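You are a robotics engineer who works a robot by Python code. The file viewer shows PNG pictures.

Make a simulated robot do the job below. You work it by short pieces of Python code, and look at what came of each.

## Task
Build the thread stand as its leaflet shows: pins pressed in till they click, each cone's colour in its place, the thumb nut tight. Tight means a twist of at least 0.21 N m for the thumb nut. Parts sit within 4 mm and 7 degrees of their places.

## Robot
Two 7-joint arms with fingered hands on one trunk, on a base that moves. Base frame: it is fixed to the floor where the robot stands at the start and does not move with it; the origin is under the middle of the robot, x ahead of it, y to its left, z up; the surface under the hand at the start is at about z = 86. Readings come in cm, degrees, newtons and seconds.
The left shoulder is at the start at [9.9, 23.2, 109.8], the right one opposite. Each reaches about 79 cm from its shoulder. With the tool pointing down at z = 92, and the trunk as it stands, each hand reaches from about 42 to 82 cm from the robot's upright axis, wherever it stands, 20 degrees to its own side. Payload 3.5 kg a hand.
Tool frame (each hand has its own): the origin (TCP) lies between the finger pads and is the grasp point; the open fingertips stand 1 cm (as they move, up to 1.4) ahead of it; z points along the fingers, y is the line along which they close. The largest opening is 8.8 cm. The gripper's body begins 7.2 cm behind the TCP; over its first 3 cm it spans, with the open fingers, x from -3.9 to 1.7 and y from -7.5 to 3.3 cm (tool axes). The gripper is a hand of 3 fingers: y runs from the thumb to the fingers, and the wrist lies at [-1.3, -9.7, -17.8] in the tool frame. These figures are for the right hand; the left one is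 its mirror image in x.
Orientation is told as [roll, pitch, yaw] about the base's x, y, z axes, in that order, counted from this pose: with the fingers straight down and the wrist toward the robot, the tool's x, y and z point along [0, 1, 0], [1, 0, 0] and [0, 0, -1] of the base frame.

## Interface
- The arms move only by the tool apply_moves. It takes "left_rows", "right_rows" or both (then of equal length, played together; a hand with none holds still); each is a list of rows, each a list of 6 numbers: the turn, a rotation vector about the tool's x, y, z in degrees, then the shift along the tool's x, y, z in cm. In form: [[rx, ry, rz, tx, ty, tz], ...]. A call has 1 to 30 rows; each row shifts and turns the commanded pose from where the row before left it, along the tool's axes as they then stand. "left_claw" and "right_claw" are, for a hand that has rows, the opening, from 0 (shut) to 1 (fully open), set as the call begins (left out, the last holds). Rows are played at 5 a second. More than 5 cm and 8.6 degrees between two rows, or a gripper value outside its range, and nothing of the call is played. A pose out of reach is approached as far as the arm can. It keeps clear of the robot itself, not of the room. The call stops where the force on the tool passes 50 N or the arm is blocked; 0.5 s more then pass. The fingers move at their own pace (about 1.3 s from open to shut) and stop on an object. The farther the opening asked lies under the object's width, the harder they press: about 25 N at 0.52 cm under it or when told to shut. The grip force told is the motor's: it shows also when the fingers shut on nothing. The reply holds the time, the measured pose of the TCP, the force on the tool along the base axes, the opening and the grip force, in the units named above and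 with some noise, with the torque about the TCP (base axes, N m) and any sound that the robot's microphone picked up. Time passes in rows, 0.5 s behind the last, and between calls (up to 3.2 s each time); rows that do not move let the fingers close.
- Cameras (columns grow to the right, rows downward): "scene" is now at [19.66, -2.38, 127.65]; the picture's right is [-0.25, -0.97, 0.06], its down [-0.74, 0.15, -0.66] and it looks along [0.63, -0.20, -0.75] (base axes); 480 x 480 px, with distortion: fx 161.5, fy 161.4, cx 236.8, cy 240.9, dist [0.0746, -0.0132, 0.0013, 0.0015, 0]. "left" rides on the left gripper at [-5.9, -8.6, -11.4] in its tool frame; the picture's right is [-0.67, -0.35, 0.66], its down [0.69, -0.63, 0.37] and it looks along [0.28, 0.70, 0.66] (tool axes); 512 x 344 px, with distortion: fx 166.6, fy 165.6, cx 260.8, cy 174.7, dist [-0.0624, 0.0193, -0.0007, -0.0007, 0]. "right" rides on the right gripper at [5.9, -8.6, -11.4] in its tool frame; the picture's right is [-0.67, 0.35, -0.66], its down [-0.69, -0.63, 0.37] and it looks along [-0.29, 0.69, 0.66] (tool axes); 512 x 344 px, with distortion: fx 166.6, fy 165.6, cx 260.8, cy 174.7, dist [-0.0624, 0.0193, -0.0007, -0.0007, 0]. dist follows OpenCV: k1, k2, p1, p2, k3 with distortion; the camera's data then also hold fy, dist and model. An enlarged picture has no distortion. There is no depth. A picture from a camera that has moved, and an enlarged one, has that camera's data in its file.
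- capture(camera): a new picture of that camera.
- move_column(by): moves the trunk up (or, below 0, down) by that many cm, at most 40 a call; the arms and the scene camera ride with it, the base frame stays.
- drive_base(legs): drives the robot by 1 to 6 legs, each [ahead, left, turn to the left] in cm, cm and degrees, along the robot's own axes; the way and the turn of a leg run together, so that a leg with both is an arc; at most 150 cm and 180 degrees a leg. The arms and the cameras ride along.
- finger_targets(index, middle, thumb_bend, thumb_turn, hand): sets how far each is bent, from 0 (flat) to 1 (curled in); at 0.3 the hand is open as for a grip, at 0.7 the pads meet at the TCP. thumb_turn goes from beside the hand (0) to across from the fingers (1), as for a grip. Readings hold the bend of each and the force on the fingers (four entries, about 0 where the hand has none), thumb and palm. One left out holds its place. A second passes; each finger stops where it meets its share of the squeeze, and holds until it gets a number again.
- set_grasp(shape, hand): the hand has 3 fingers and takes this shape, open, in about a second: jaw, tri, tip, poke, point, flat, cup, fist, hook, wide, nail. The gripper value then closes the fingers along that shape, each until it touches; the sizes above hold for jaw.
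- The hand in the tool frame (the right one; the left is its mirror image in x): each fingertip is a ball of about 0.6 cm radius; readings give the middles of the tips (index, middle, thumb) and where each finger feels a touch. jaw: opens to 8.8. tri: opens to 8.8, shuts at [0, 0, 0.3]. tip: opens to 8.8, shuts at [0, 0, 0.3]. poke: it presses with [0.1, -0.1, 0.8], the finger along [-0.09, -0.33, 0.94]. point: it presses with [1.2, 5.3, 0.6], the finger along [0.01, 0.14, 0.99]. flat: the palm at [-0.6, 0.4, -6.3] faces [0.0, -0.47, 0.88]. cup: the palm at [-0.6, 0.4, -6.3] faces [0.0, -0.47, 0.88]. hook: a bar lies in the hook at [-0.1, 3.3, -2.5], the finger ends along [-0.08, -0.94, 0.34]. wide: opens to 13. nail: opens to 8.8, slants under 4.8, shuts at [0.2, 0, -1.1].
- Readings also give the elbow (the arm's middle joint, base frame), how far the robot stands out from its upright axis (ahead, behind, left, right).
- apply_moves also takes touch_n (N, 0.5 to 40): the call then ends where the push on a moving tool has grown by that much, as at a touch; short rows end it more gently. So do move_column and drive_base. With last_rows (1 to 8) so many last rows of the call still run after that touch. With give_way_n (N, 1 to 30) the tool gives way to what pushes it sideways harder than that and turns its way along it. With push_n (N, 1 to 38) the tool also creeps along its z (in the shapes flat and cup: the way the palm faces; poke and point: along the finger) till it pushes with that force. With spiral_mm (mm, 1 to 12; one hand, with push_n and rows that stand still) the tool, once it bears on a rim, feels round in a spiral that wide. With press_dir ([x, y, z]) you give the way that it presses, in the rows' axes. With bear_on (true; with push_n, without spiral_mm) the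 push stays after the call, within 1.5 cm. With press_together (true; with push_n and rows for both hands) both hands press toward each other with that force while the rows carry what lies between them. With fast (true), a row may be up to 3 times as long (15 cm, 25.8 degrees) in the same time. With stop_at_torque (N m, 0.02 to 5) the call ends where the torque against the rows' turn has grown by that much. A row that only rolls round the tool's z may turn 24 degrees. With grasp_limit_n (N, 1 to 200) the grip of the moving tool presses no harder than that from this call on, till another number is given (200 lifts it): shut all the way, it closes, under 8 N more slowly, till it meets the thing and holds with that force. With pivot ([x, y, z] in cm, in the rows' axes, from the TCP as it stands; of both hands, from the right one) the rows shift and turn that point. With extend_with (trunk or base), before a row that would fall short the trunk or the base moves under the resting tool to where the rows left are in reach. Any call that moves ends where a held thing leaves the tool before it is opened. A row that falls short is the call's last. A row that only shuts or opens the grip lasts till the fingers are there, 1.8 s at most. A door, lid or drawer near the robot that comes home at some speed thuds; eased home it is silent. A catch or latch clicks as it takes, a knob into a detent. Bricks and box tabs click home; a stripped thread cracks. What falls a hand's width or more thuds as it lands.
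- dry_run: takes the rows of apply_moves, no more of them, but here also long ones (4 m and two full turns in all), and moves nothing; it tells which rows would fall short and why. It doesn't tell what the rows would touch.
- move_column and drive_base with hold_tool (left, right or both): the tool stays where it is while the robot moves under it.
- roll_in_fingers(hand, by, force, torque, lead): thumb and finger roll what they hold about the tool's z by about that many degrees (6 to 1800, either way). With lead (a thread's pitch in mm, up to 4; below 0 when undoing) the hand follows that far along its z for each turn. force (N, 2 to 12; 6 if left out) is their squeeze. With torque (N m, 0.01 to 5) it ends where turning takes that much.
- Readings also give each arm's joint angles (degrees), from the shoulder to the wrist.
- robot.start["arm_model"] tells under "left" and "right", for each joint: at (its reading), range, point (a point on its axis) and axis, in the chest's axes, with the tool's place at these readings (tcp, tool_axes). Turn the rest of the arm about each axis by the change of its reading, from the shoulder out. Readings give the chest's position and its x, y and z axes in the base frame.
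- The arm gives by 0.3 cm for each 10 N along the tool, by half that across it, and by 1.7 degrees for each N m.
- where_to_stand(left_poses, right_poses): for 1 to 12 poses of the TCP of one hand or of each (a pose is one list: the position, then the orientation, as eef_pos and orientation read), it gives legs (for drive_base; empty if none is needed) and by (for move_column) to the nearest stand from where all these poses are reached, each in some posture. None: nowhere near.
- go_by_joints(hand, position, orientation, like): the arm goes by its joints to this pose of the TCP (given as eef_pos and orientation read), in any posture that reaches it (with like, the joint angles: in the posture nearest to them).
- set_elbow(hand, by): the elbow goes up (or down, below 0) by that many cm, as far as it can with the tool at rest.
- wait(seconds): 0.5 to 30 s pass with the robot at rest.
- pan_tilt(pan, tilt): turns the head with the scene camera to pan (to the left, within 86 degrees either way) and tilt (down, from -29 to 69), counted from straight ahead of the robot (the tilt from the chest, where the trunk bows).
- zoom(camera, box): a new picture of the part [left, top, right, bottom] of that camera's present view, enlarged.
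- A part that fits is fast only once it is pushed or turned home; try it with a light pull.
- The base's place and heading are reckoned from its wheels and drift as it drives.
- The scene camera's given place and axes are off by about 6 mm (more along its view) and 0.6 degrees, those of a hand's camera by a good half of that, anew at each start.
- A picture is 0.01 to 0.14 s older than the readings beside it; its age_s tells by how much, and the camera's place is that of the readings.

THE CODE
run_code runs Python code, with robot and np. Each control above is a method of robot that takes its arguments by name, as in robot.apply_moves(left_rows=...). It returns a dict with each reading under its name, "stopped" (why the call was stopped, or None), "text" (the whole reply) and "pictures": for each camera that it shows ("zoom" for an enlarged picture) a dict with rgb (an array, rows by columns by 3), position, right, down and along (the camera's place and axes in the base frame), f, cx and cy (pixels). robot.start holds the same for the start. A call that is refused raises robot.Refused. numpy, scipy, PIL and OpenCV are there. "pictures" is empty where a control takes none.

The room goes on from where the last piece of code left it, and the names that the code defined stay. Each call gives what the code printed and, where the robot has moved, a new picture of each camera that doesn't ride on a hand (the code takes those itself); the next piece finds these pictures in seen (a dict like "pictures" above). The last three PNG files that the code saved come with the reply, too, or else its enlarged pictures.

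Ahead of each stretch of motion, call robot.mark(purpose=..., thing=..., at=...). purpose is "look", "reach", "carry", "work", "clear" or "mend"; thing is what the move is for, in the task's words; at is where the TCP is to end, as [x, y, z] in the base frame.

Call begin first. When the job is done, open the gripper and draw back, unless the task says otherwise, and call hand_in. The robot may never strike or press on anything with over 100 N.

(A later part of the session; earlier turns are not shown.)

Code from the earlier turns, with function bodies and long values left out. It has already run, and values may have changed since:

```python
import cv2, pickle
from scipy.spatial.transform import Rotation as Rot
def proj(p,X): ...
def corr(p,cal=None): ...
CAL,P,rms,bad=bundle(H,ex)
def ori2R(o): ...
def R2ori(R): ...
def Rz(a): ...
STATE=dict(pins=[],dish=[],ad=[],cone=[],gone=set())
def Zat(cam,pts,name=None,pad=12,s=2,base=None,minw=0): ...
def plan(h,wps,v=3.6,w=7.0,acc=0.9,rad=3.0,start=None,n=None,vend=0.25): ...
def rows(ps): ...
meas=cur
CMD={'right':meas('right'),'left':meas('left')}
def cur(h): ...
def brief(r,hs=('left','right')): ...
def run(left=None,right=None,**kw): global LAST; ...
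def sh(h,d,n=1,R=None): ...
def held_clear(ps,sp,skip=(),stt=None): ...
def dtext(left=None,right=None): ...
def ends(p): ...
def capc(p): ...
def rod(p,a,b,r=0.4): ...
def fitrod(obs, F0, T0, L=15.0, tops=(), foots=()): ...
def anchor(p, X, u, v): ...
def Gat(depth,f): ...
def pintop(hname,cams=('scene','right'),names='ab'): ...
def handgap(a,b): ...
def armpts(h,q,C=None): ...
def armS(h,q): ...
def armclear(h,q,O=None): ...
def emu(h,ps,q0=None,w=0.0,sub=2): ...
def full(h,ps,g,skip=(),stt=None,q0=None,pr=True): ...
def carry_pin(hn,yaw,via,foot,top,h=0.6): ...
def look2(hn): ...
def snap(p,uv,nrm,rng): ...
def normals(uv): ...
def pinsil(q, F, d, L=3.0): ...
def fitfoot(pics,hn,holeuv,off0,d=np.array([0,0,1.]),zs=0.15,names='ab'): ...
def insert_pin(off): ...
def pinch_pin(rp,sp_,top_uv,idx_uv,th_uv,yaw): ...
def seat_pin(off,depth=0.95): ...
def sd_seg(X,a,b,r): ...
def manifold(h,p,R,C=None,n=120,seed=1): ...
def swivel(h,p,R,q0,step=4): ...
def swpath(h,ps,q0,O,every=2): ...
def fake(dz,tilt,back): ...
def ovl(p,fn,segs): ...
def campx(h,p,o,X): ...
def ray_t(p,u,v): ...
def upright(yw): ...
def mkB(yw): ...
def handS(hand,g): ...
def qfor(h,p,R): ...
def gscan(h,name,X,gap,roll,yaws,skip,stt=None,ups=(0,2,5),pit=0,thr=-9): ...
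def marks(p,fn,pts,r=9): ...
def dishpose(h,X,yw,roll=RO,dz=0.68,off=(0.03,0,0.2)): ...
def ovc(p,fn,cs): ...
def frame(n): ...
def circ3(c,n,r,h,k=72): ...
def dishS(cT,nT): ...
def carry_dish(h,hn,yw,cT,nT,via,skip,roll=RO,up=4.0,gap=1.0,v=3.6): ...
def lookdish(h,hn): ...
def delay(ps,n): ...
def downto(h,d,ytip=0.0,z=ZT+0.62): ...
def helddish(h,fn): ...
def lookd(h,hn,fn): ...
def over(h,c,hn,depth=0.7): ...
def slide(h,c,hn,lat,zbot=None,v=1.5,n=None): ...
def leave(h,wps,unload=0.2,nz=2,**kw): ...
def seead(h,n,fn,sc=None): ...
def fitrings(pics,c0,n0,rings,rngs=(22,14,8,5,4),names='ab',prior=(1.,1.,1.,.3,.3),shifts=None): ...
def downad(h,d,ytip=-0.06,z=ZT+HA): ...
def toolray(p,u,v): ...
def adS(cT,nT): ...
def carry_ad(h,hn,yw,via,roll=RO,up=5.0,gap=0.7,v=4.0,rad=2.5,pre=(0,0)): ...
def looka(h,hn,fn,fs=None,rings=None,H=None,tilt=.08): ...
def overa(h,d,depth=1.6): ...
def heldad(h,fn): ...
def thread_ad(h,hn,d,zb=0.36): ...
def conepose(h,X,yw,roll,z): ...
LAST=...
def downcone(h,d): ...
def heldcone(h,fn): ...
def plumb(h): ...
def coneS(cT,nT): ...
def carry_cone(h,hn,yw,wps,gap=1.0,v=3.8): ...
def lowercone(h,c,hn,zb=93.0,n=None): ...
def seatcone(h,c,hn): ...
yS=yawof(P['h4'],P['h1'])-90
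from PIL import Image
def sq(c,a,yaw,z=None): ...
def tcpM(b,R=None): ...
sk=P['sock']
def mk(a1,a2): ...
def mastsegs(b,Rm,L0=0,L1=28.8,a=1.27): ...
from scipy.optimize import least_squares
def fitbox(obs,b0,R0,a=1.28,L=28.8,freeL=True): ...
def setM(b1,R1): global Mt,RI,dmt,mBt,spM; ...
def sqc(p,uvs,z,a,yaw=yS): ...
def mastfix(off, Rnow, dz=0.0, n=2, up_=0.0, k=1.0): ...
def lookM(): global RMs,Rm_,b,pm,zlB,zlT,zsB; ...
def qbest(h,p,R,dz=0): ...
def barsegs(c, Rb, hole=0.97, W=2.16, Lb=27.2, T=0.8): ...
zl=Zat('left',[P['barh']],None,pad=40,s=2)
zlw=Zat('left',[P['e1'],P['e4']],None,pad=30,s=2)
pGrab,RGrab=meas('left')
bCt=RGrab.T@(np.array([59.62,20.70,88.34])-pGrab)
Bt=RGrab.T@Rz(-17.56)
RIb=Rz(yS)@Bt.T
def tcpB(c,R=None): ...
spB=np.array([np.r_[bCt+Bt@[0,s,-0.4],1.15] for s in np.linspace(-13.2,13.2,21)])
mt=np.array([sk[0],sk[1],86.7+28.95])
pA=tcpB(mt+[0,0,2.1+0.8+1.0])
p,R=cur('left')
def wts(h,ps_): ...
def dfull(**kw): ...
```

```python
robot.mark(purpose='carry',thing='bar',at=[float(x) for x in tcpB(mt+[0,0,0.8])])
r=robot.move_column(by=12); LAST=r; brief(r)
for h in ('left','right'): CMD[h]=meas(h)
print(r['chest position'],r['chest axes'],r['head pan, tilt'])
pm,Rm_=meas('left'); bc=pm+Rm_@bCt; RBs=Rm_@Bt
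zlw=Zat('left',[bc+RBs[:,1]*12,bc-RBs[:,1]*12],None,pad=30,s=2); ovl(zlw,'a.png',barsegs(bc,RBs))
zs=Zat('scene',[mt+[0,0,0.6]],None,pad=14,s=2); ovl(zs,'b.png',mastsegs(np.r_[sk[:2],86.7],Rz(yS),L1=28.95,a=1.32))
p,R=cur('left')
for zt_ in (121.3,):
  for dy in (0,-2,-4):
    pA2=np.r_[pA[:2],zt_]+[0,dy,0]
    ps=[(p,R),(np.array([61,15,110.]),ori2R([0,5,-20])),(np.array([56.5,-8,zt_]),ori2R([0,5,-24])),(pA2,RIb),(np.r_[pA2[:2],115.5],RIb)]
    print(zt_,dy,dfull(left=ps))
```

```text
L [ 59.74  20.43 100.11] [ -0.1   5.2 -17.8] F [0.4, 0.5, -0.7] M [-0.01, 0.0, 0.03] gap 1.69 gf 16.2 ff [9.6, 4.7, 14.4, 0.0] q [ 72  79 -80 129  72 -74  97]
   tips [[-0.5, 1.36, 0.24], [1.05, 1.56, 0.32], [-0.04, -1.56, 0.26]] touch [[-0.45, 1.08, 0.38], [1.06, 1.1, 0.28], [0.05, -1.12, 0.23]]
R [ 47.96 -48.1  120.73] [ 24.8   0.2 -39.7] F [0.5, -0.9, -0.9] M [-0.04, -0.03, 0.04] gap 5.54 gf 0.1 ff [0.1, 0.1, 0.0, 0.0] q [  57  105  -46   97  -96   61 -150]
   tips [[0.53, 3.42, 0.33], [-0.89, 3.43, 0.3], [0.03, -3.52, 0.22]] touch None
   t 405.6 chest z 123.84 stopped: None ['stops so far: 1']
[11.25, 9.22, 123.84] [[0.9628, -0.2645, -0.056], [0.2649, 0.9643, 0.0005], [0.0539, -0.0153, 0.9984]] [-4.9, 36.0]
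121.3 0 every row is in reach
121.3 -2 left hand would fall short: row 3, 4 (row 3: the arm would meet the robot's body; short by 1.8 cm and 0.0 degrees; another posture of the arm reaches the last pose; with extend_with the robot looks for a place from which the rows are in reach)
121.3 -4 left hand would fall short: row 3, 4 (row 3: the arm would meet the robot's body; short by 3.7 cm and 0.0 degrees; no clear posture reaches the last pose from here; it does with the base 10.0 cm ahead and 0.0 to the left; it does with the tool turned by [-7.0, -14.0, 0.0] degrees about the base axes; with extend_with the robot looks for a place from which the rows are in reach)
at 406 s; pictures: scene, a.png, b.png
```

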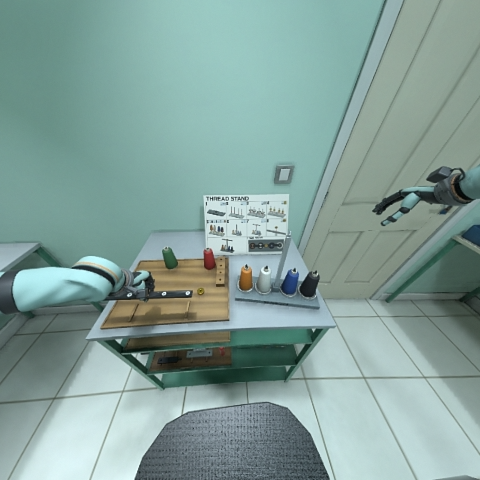

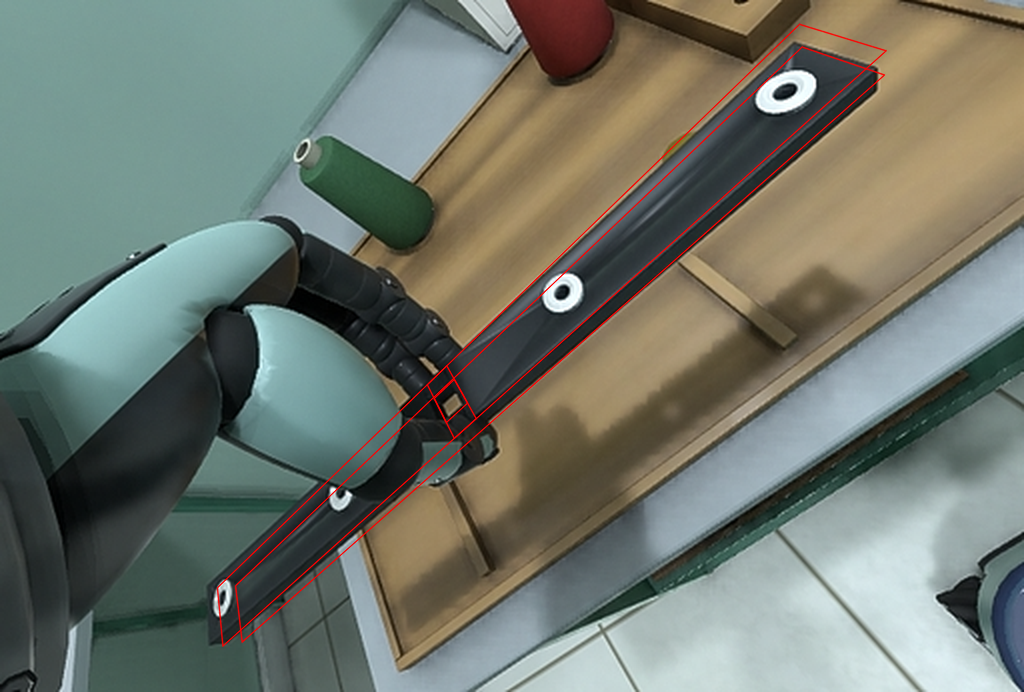

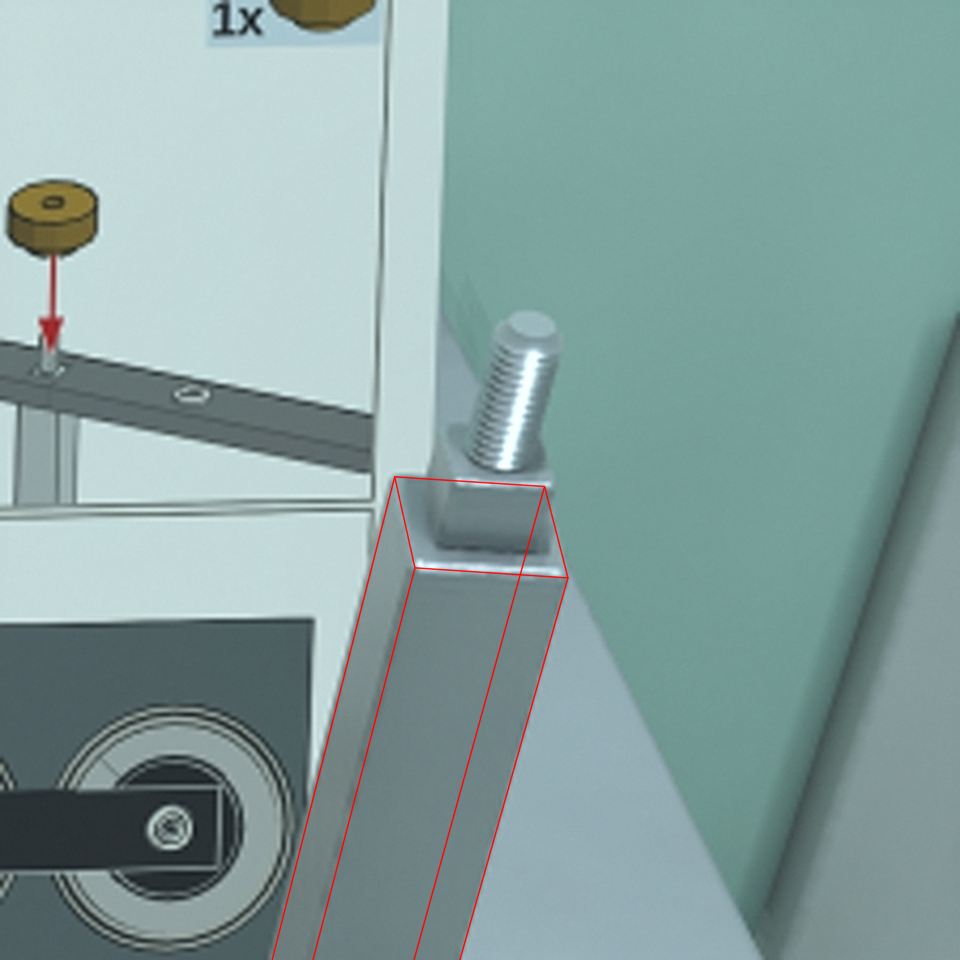

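```python
preS=Zat('scene',[P['cFL'],P['cFR'],P['cBL'],mt+[0,0,2]],'pre.png',pad=8,s=2)
r=robot.drive_base(legs=[[0,0,-14]]); LAST=r; brief(r); print(r['robot x, y, heading'])
for h in ('left','right'): CMD[h]=meas(h)
pm,Rm_=meas('left'); bc=pm+Rm_@bCt; RBs=Rm_@Bt
zlw=Zat('left',[bc+RBs[:,1]*12,bc-RBs[:,1]*12],None,pad=30,s=2); ovl(zlw,'a.png',barsegs(bc,RBs))
zs=Zat('scene',[mt+[0,0,0.6]],None,pad=14,s=2); ovl(zs,'b.png',mastsegs(np.r_[sk[:2],86.7],Rz(yS),L1=28.95,a=1.32))
pl=[P[k] for k in ('cFL','cBL','cBR','cFR')]
zs2=Zat('scene',pl+[P['nut']],None,pad=8,s=2); ovl(zs2,'c.png',[(pl[i],pl[(i+1)%4]) for i in range(4)]+sq(sk,2.65,yS)+sq(P['nut'],2.8,0))
```

```text
L [ 61.1    8.7  100.11] [ -0.1   5.  -32. ] F [0.0, 0.1, -0.6] M [0.0, -0.01, 0.0] gap 1.7 gf 15.5 ff [9.5, 4.7, 14.3, 0.0] q [ 72  80 -80 130  72 -73  97]
   tips [[-0.5, 1.36, 0.24], [1.05, 1.56, 0.32], [-0.04, -1.56, 0.26]] touch [[-0.56, 1.09, 0.33], [1.0, 1.13, 0.22], [-0.03, -1.02, 0.27]]
R [ 33.03 -55.04 120.84] [ 24.8   0.3 -53.9] F [0.9, -0.9, 0.5] M [-0.02, 0.02, 0.0] gap 5.54 gf 0.0 ff [0.1, 0.0, 0.0, 0.0] q [  57  106  -46   97  -95   61 -150]
   tips [[0.53, 3.42, 0.33], [-0.89, 3.43, 0.3], [0.03, -3.52, 0.22]] touch None
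   t 407.0 chest z 123.74 stopped: None ['stops so far: 1']
[12.61, 8.86, -29.7]
at 407 s; pictures: scene, a.png, b.png, c.png
```

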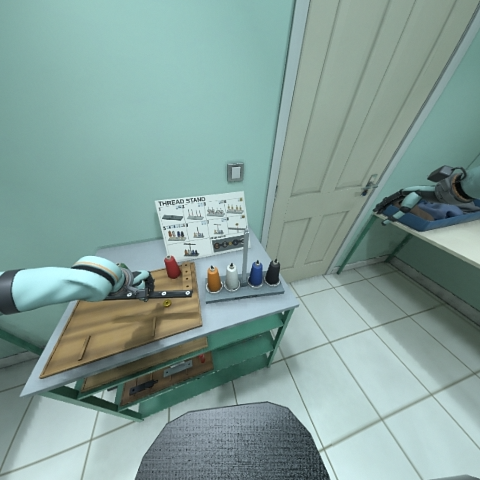

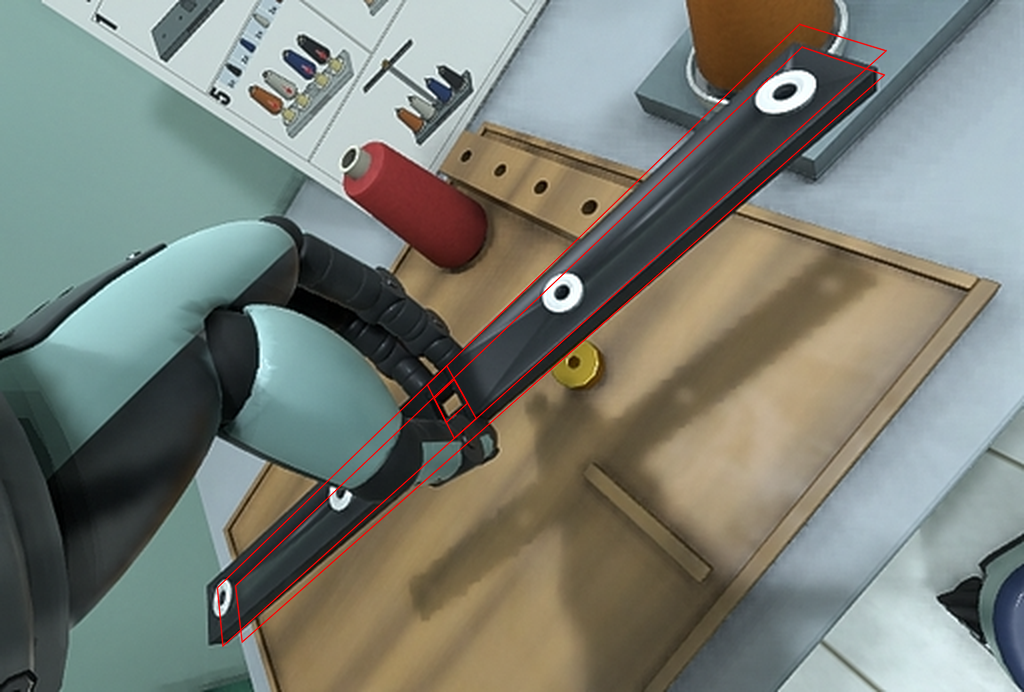

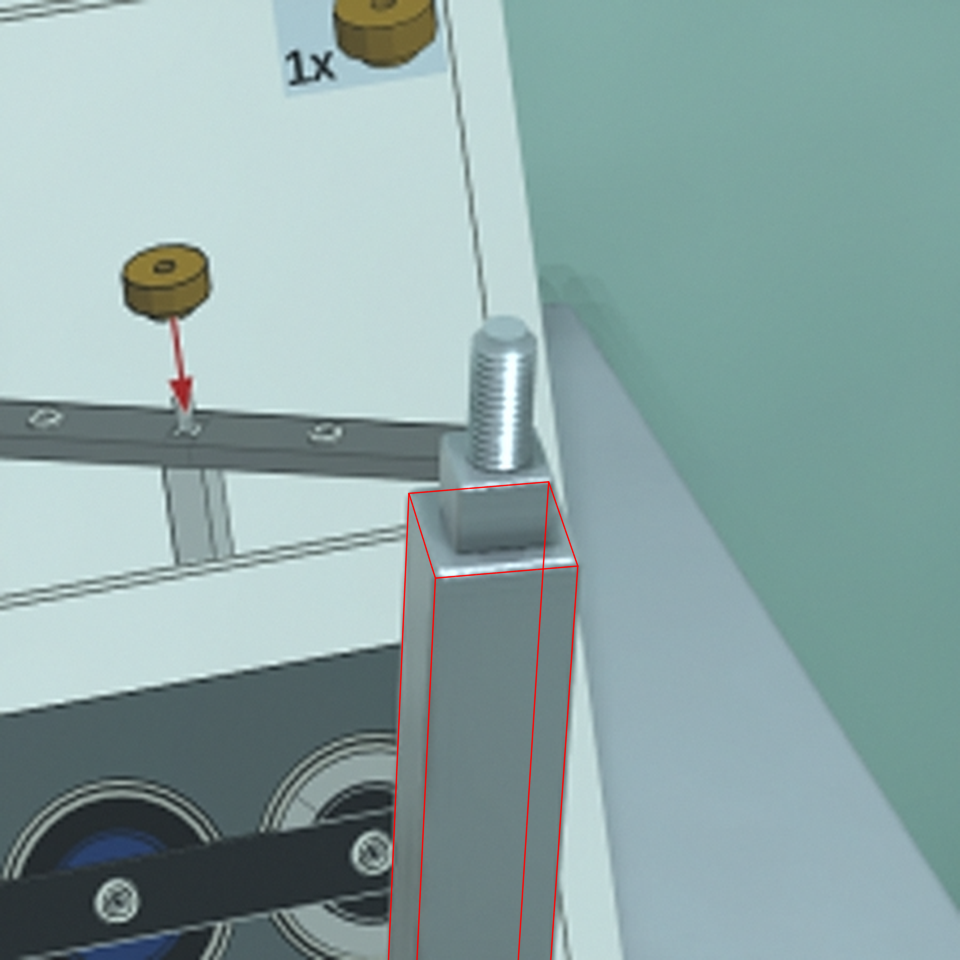

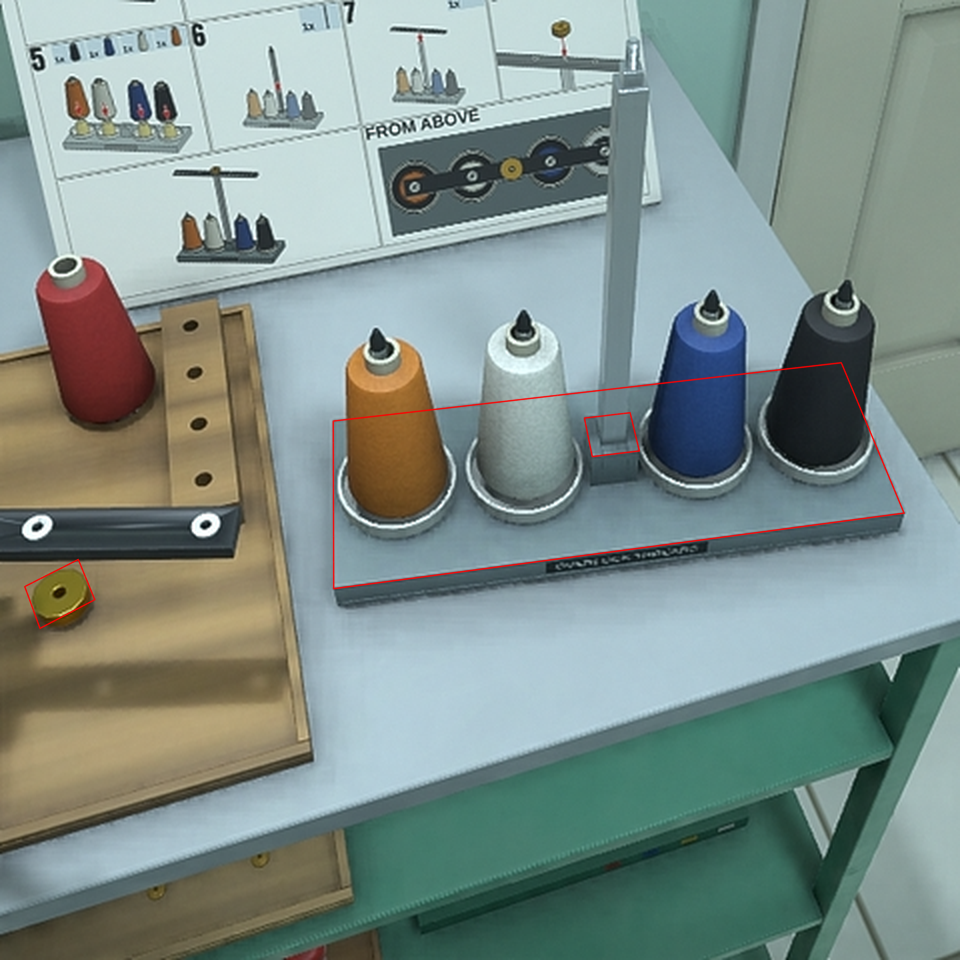

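```python
def eyelet(cam,X,pad=12):
    z=Zat(cam,[X],None,pad=pad,s=1); g=z['rgb'].astype(float).min(2); m=(g>185).astype(np.uint8)
    m=cv2.morphologyEx(m,cv2.MORPH_OPEN,np.ones((3,3),np.uint8))
    cs,_=cv2.findContours(m,cv2.RETR_EXTERNAL,cv2.CHAIN_APPROX_NONE); u0=np.ravel(proj(corr(z),X))
    cs=[c for c in cs if len(c)>30]
    if not cs: return z,None
    c=min(cs,key=lambda c:np.linalg.norm(c[:,0].mean(0)-u0)); e=cv2.fitEllipse(cv2.convexHull(c))
    im=z['rgb'].copy(); cv2.ellipse(im,e,(255,0,0),1); z['dbg']=im
    return z,e
EY=[12.19,5.0,-5.0,-12.19]
obs=[];ims=[]
for cam,ks,pad in (('left',(0,2,3),18),('scene',(0,1,2,3),6)):
    for k in ks:
        z,e=eyelet(cam,bc+RBs@[0,EY[k],0.15],pad)
        if e: obs.append((z,EY[k],*e[0])); ims.append(cv2.resize(z['dbg'],(300,240)))
        print(cam,k,e)
while len(ims)%4: ims.append(ims[0]*0)
Image.fromarray(np.vstack([np.hstack(ims[i:i+4]) for i in range(0,len(ims),4)])).save('a.png')
zh=Zat('left',[bc],'b.png',pad=22,s=2)
zs=Zat('scene',[bc+RBs[:,1]*13,bc-RBs[:,1]*13],None,pad=6,s=2); ovl(zs,'c.png',barsegs(bc,RBs))
```

```text
left 0 ((220.4236602783203, 174.2388153076172), (48.69716262817383, 113.59668731689453), 11.58108139038086)
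left 2 ((249.23501586914062, 186.10655212402344), (114.4620361328125, 140.8931884765625), 46.01857376098633)
left 3 ((253.73036193847656, 209.28646850585938), (114.48888397216797, 197.8468475341797), 66.41484832763672)
scene 0 None
scene 1 ((163.44117736816406, 163.9114532470703), (44.717403411865234, 77.40586853027344), 62.32392120361328)
scene 2 ((170.7178192138672, 177.49423217773438), (48.74860763549805, 72.06078338623047), 63.36726760864258)
scene 3 ((165.92294311523438, 184.01979064941406), (51.25267028808594, 67.47003936767578), 65.59052276611328)
at 407 s; pictures: a.png, b.png, c.png
```

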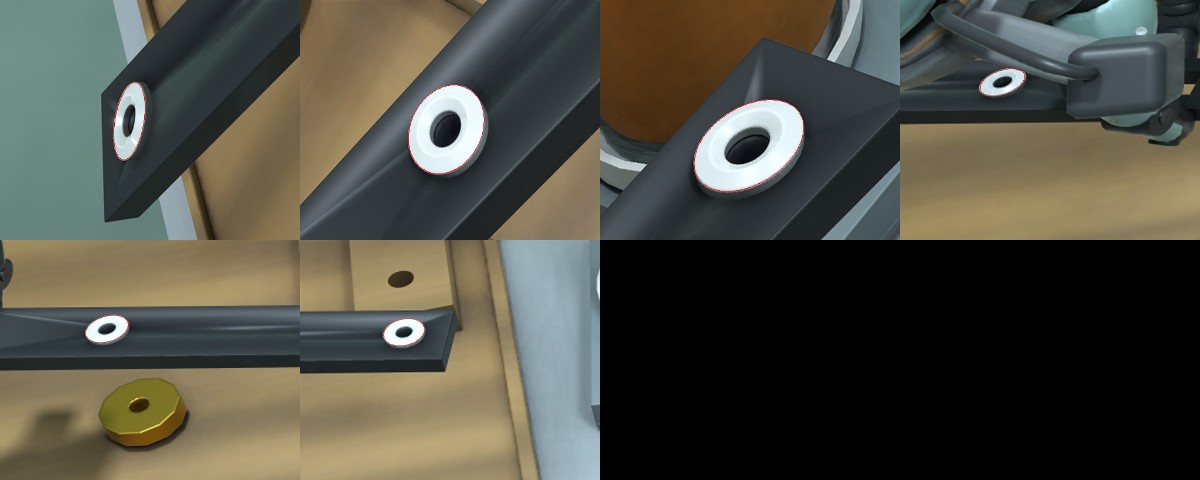

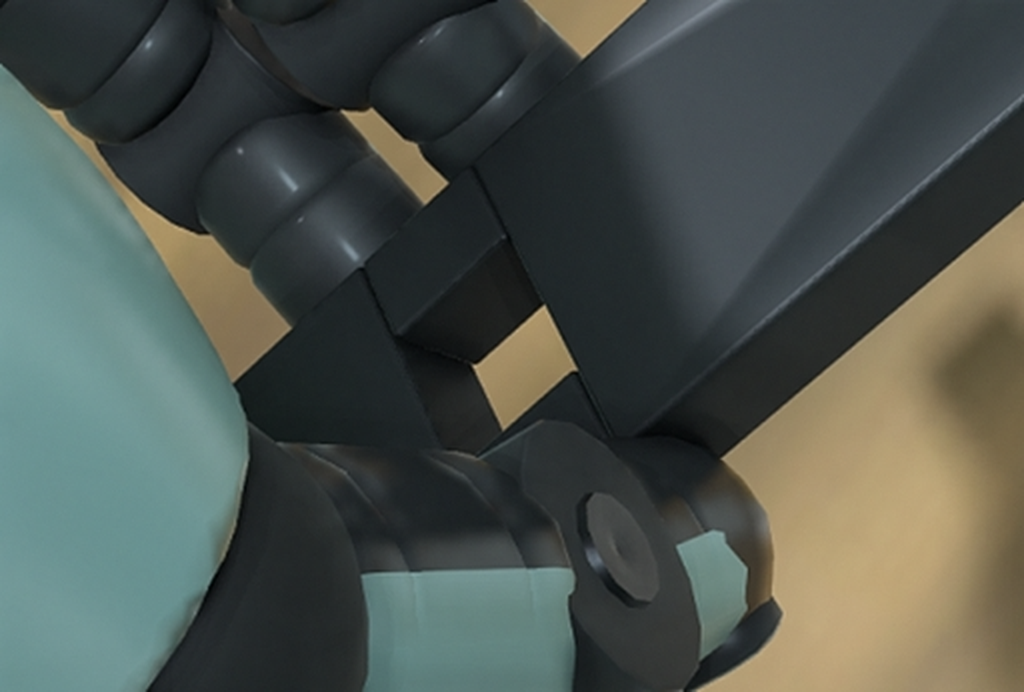

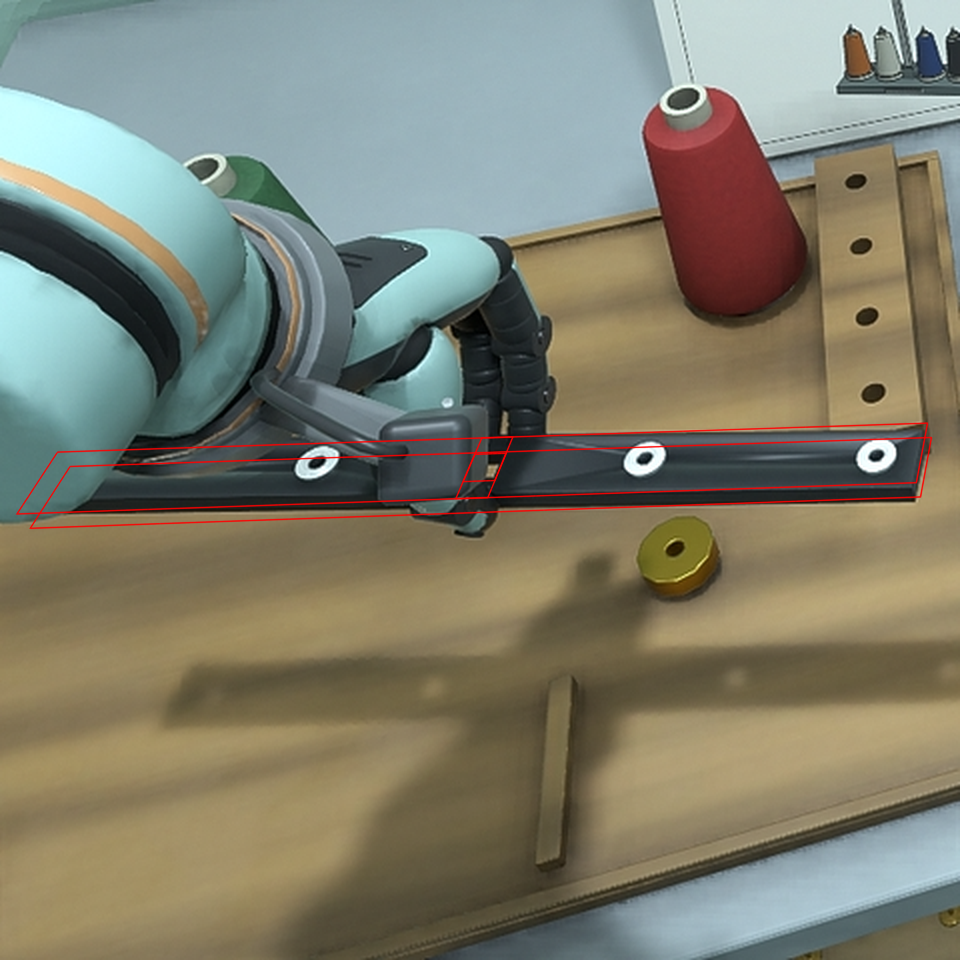

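```python
def fitrigid(obs,c0,R0,prior=(0.3,0.3,0.3,1,1,1),pr=True):
    qs=[corr(o[0]) for o in obs]; sc=[]
    for q,o in zip(qs,obs):
        X=c0+R0@np.array(o[1]); t=np.cross(X-q['position'],[0,0,1]); t/=np.linalg.norm(t)
        sc.append(np.linalg.norm(np.ravel(proj(q,X+0.01*t))-np.ravel(proj(q,X)))/0.01)
    def res(x):
        R_=Rot.from_rotvec(x[3:]).as_matrix()@R0; out=[]
        for q,o,s in zip(qs,obs,sc): out+=list((np.ravel(proj(q,x[:3]+R_@np.array(o[1])))-o[2:4])/s*(o[4] if len(o)>4 else 1))
        return np.r_[out,(x[:3]-c0)*0.02/np.array(prior[:3]),x[3:]*0.02/np.array(prior[3:])*10]
    o=least_squares(res,np.r_[c0,0,0,0])
    if pr: print('res',o.fun[:-6].round(2))
    return o.x[:3],Rot.from_rotvec(o.x[3:]).as_matrix()@R0
hh=.485
ob=[(z,(0,y,0.18),u,v,1 if z['cam']=='left' else 0.3) for z,y,u,v in obs]+[(zh,(1.08,hh,0),362,267),(zh,(1.08,-hh,0),474,167),(zh,(hh,hh,0),395,334),(zh,(hh,-hh,0),505,236),(zh,(-hh,-hh,0),577,372),(zh,(hh,hh,-0.75),473,364)]
c1,R1=fitrigid(ob,bc,RBs); print(c1-bc,np.degrees(Rot.from_matrix(RBs.T@R1).as_rotvec()))
ovl(zlw,'a.png',barsegs(c1,R1,Lb=26.9)); ovl(zh,'b.png',barsegs(c1,R1,Lb=26.9))
def setB(c1,R1):
    global bCt,Bt,RIb,spB
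    pm,Rm_=meas('left'); bCt=Rm_.T@(c1-pm); Bt=Rm_.T@R1; RIb=Rz(yS)@Bt.T
    spB=np.array([np.r_[bCt+Bt@[0,s,-0.4],1.15] for s in np.linspace(-13.2,13.2,21)]); print('bCt',bCt,'RIb',R2ori(RIb))
setB(c1,R1)
pA=tcpB(mt+[0,0,2.1+0.8+0.7]); p,R=cur('left')
ps=plan('left',[(np.array([58.5,3,118.5]),[0,5,-29],9),(np.array([56,-12,122.5]),RIb,6),(pA+[0,0,2.6],RIb,2),(pA,RIb)])
full('left',ps,2.2); hc=held_clear(ps,spB,skip=('tray',)); print([h[0] for h in hc]); print(dfull(left=ps))
print(dfull(left=ps[::3]+[(pA+[0,-3,0],RIb),(pA+[0,-3,-4],RIb)]))
```

```text
res [-0.   -0.    0.   -0.01 -0.01 -0.   -0.03  0.01 -0.03  0.01 -0.04  0.01 -0.   -0.02 -0.02 -0.02  0.01  0.03  0.03  0.01  0.   -0.03  0.    0.01]
[0.08 0.1  0.09] [ 1.53  1.2  -0.42]
bCt [ 0.12 -0.15 -0.27] RIb [ -1.87   3.66 -25.72]
left rows 18 hand ((0.6, 'mast@', 24), 18) arm ((11.9, 'mast@'), 18) joint margin (13, 4, 2) ikerr 0.0 end q [112  24 -79  75 108 -99 112]
[8.3, 8.2, 8.2, 8.8, 9.5, 11.0, 13.0, 11.9, 9.3, 6.6, 4.4, 3.6, 3.4, 3.1, 2.8, 2.6, 1.8, 0.5, -0.1]
every row is in reach
every row is in reach
at 407 s; pictures: scene, a.png, b.png
```

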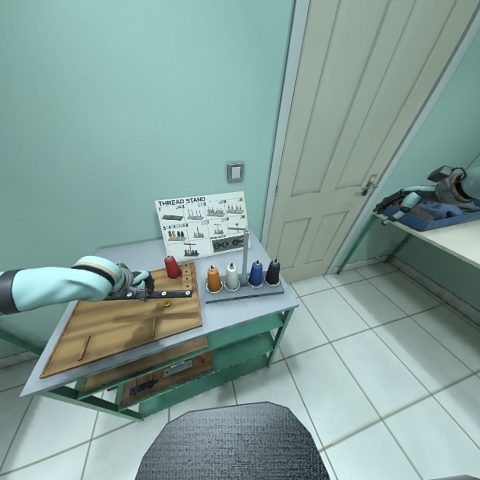

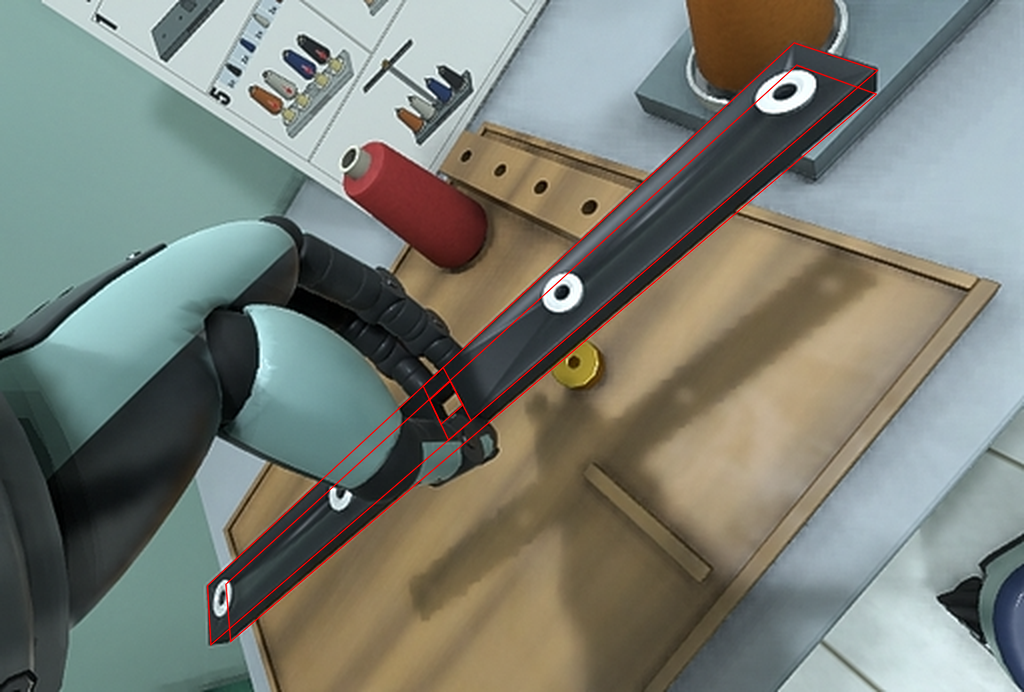

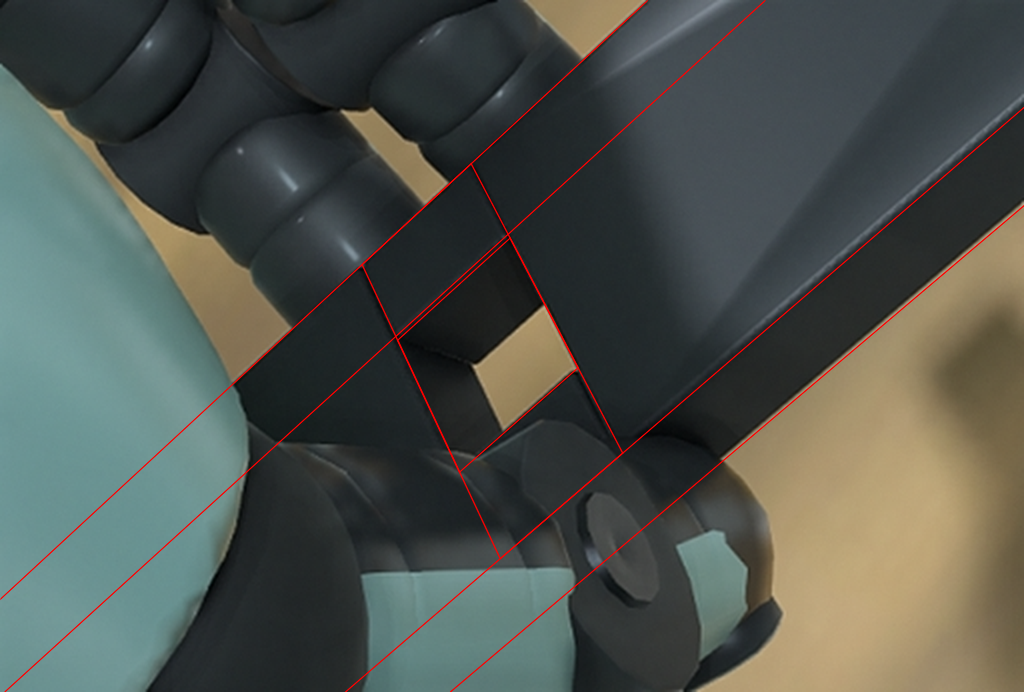

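```python
r=run(left=ps)
def mastall(m0,Rm):
    S=mastsegs(m0-Rm[:,2]*6,Rm,L1=6,a=1.32)+mastsegs(m0,Rm,L1=0.68,a=0.87)
    c=[m0+Rm@[0.3*np.cos(t),0.3*np.sin(t),1.98] for t in np.linspace(0,2*np.pi,13)]
    return S+[(c[i],c[i+1]) for i in range(12)]
def lookB(ov=True):
    global pm,Rm_,bc,RBs,zh,zs,zlw
    pm,Rm_=meas('left'); bc=pm+Rm_@bCt; RBs=Rm_@Bt; print('bar',bc,bc-mt,np.degrees(Rot.from_matrix(RBs@Rz(yS).T).as_rotvec()))
    zh=Zat('left',[bc,mt-[0,0,1.5]],None,pad=20,s=2); zs=Zat('scene',[bc,mt-[0,0,1]],None,pad=12,s=2)
    zlw=Zat('left',[bc+RBs[:,1]*12,bc-RBs[:,1]*12],None,pad=30,s=2); ovl(zlw,'a.png',barsegs(bc,RBs,Lb=26.9,T=.75))
    S=barsegs(bc,RBs,Lb=26.9,T=.75)+mastall(mt,Rz(yS)) if ov else []
    ovl(zh,'b.png',S); ovl(zs,'c.png',S)
lookB()
```

```text
L [ 53.54 -23.63 119.11] [ -1.8   3.6 -25.7] F [0.3, 0.8, -0.9] M [-0.02, 0.01, -0.02] gap 1.7 gf 15.5 ff [9.4, 4.7, 14.1, 0.1] q [113  24 -80  76 109 -99 112]
   tips [[-0.5, 1.36, 0.24], [0.97, 1.39, 0.3], [-0.04, -1.56, 0.26]] touch [[-0.5, 1.04, 0.37], [0.99, 1.09, 0.29], [-0.05, -1.17, 0.2]]
   t 411.1 chest z 123.84 stopped: None ['stops so far: 1']
   cam pose [ 53.55 -23.43 119.11] [ -1.69   3.63 -25.66] minus cmd [-0.36  0.02  0.14] [ 0.15 -0.11  0.04]
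bar [ 53.48 -23.26 119.39] [-0.36  0.02  3.74] [ 0.15 -0.11  0.04]
at 411 s; pictures: scene, a.png, b.png, c.png
```

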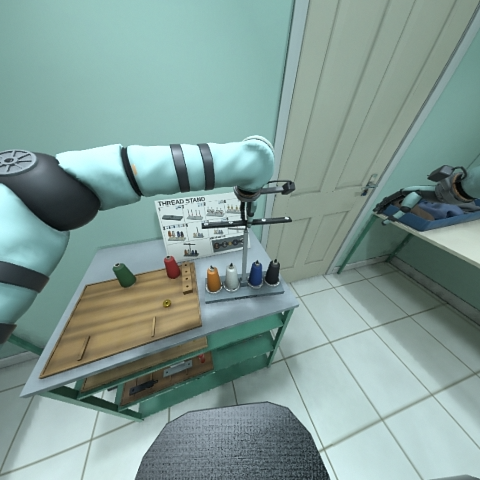

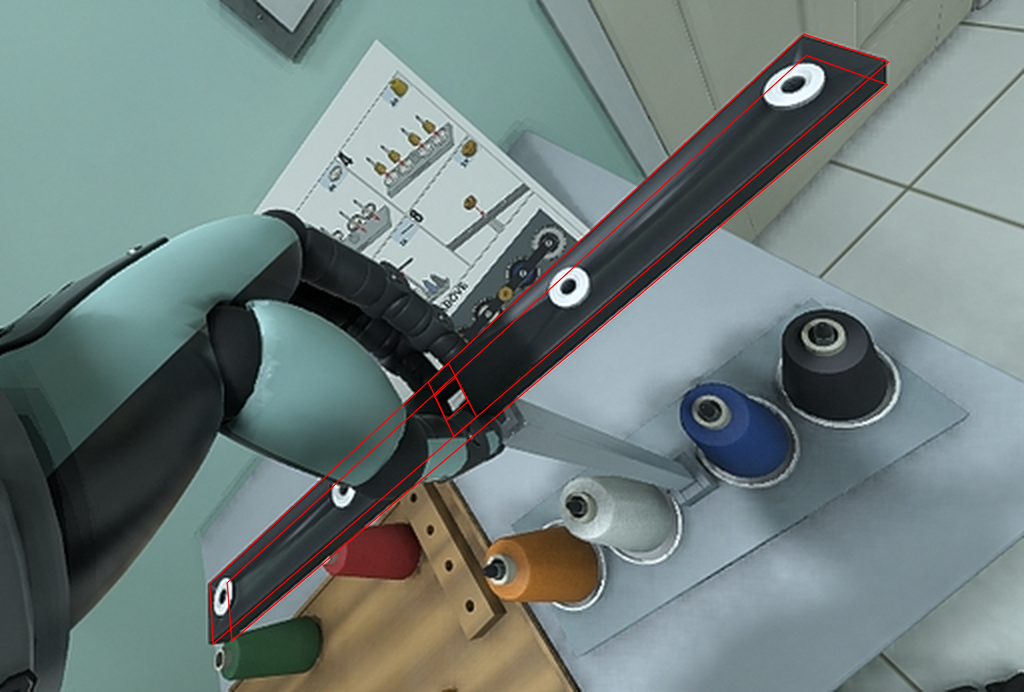

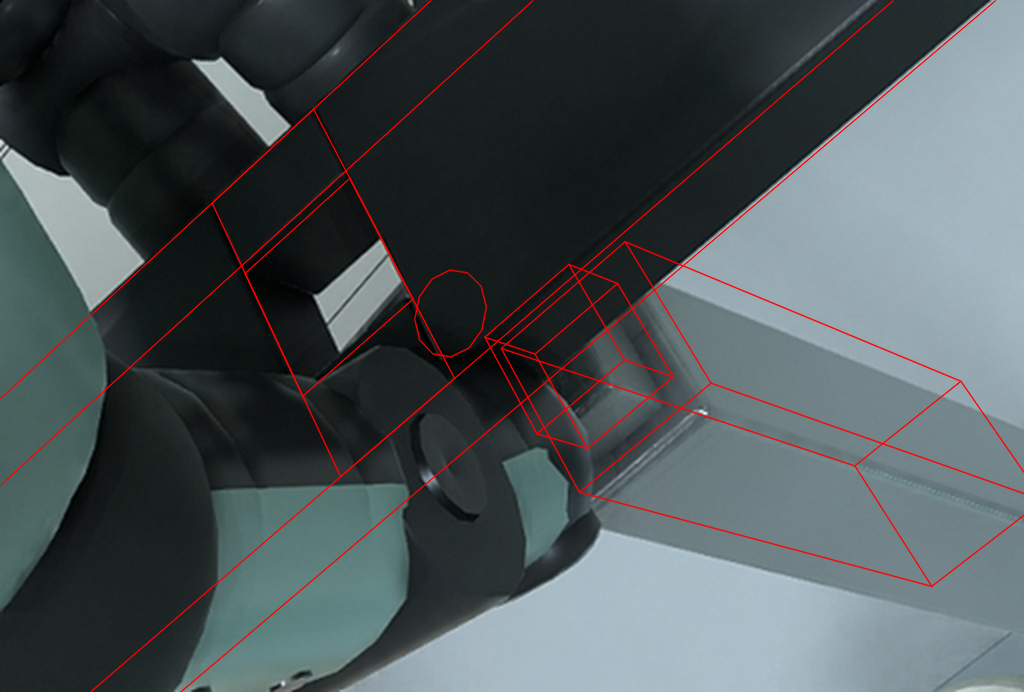

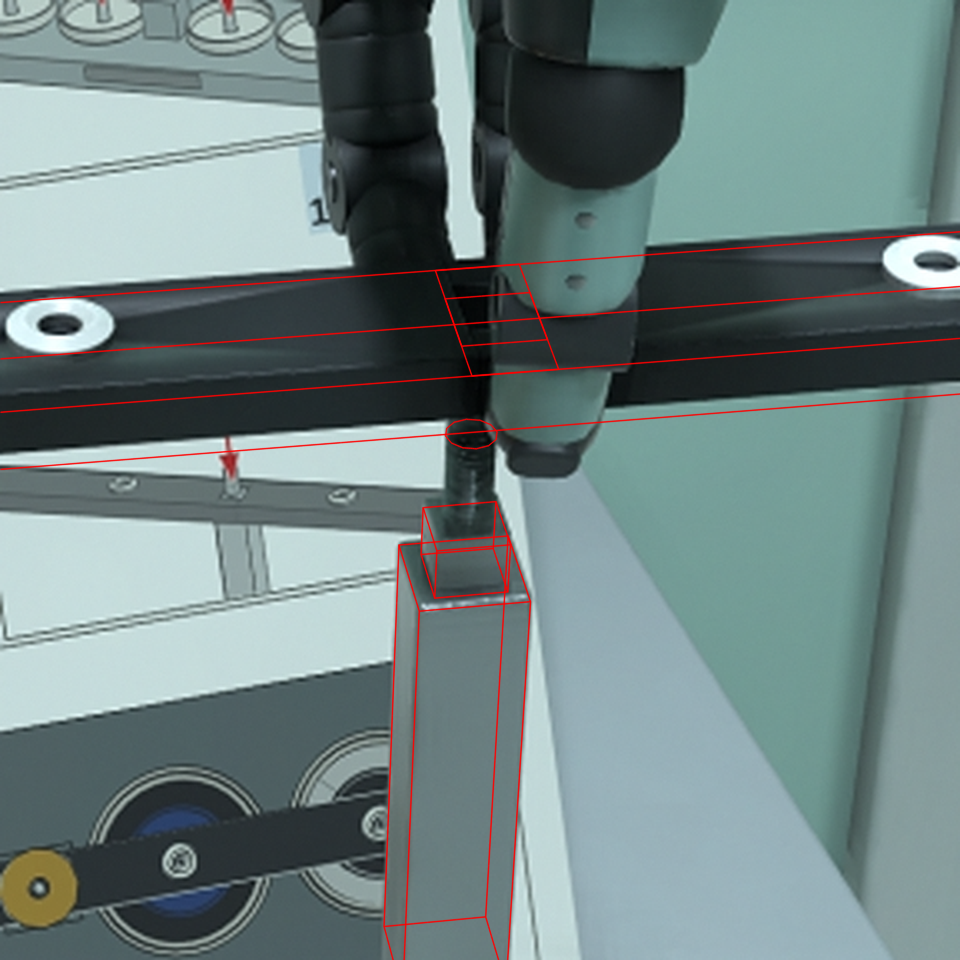

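```python
def Jac(p,X):
    q=corr(p); u0=np.ravel(proj(q,X)); return u0,np.array([(np.ravel(proj(q,X+e*0.01))-u0)/0.01 for e in np.eye(3)]).T
def reloff(sets,zprior=None):
    # sets: (pic,[(X,u,v) of the held part],[(X,u,v) of the fixed part]); returns correction to (held minus fixed)
    A=[];B=[]
    for p_,hs,fs in sets:
        f=lambda L:np.mean([np.array([u,v])-Jac(p_,X)[0] for X,u,v in L],0)
        J=Jac(p_,fs[0][0])[1]; s=np.linalg.norm(J,2); A.append(J/s); B.append((f(hs)-f(fs))/s)
    A=np.vstack(A);B=np.hstack(B)
    if zprior: A=np.vstack([A,[0,0,zprior[1]]]); B=np.r_[B,zprior[0]*zprior[1]]
    d=np.linalg.lstsq(A,B,rcond=None)[0]; print('res',(A@d-B).round(3),'cond',np.linalg.svd(A)[1].round(2)); return d
RS=Rz(yS); Mp=lambda x,y,z:mt+RS@[x,y,z]; Bp=lambda x,y,z:bc+RBs@[x,y,z]
d=reloff([(zh,[(Bp(1.08,hh,0),213,204),(Bp(hh,hh,-.75),314,294),(Bp(-hh,-hh,0),409,298)],[(Mp(-.66,-.66,0),708,413)]),
          (zs,[(Bp(0,5,.18),61,325),(Bp(0,-5,.18),938,262)],[(Mp(-.66,.66,0),420,606),(Mp(-.66,-.66,0),531,597)])],zprior=(0,0.1))
print(d,'bar minus mast',bc-mt+d)
```

```text
res [ 0.01  0.   -0.   -0.   -0.  ] cond [1.4  1.32 0.46]
[ 0.12 -0.19 -0.04] bar minus mast [-0.24 -0.18  3.7 ]
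at 411 s; pictures: none, as the robot has not moved
```

```python
r=run(left=sh('left',[0.18,0.14,-0.2],1)+sh('left',[0.04,0.03,-0.35],1))
lookB()
```

```text
L [ 53.91 -23.38 118.59] [ -1.7   3.6 -25.8] F [0.2, -0.4, -0.7] M [0.0, 0.01, -0.01] gap 1.7 gf 15.9 ff [9.4, 4.7, 14.0, 0.0] q [112  24 -80  77 108 -98 112]
   tips [[-0.5, 1.36, 0.24], [0.97, 1.39, 0.3], [-0.04, -1.56, 0.26]] touch [[-0.55, 1.06, 0.31], [1.05, 1.09, 0.29], [0.04, -1.1, 0.11]]
   t 411.9 chest z 123.84 stopped: None ['stops so far: 1']
   cam pose [ 53.94 -23.34 118.55] [ -1.73   3.63 -25.74] minus cmd [-0.19 -0.06  0.13] [ 0.11 -0.09 -0.03]
bar [ 53.87 -23.17 118.83] [0.03 0.11 3.18] [ 0.11 -0.09 -0.03]
at 412 s; pictures: scene, a.png, b.png, c.png
```

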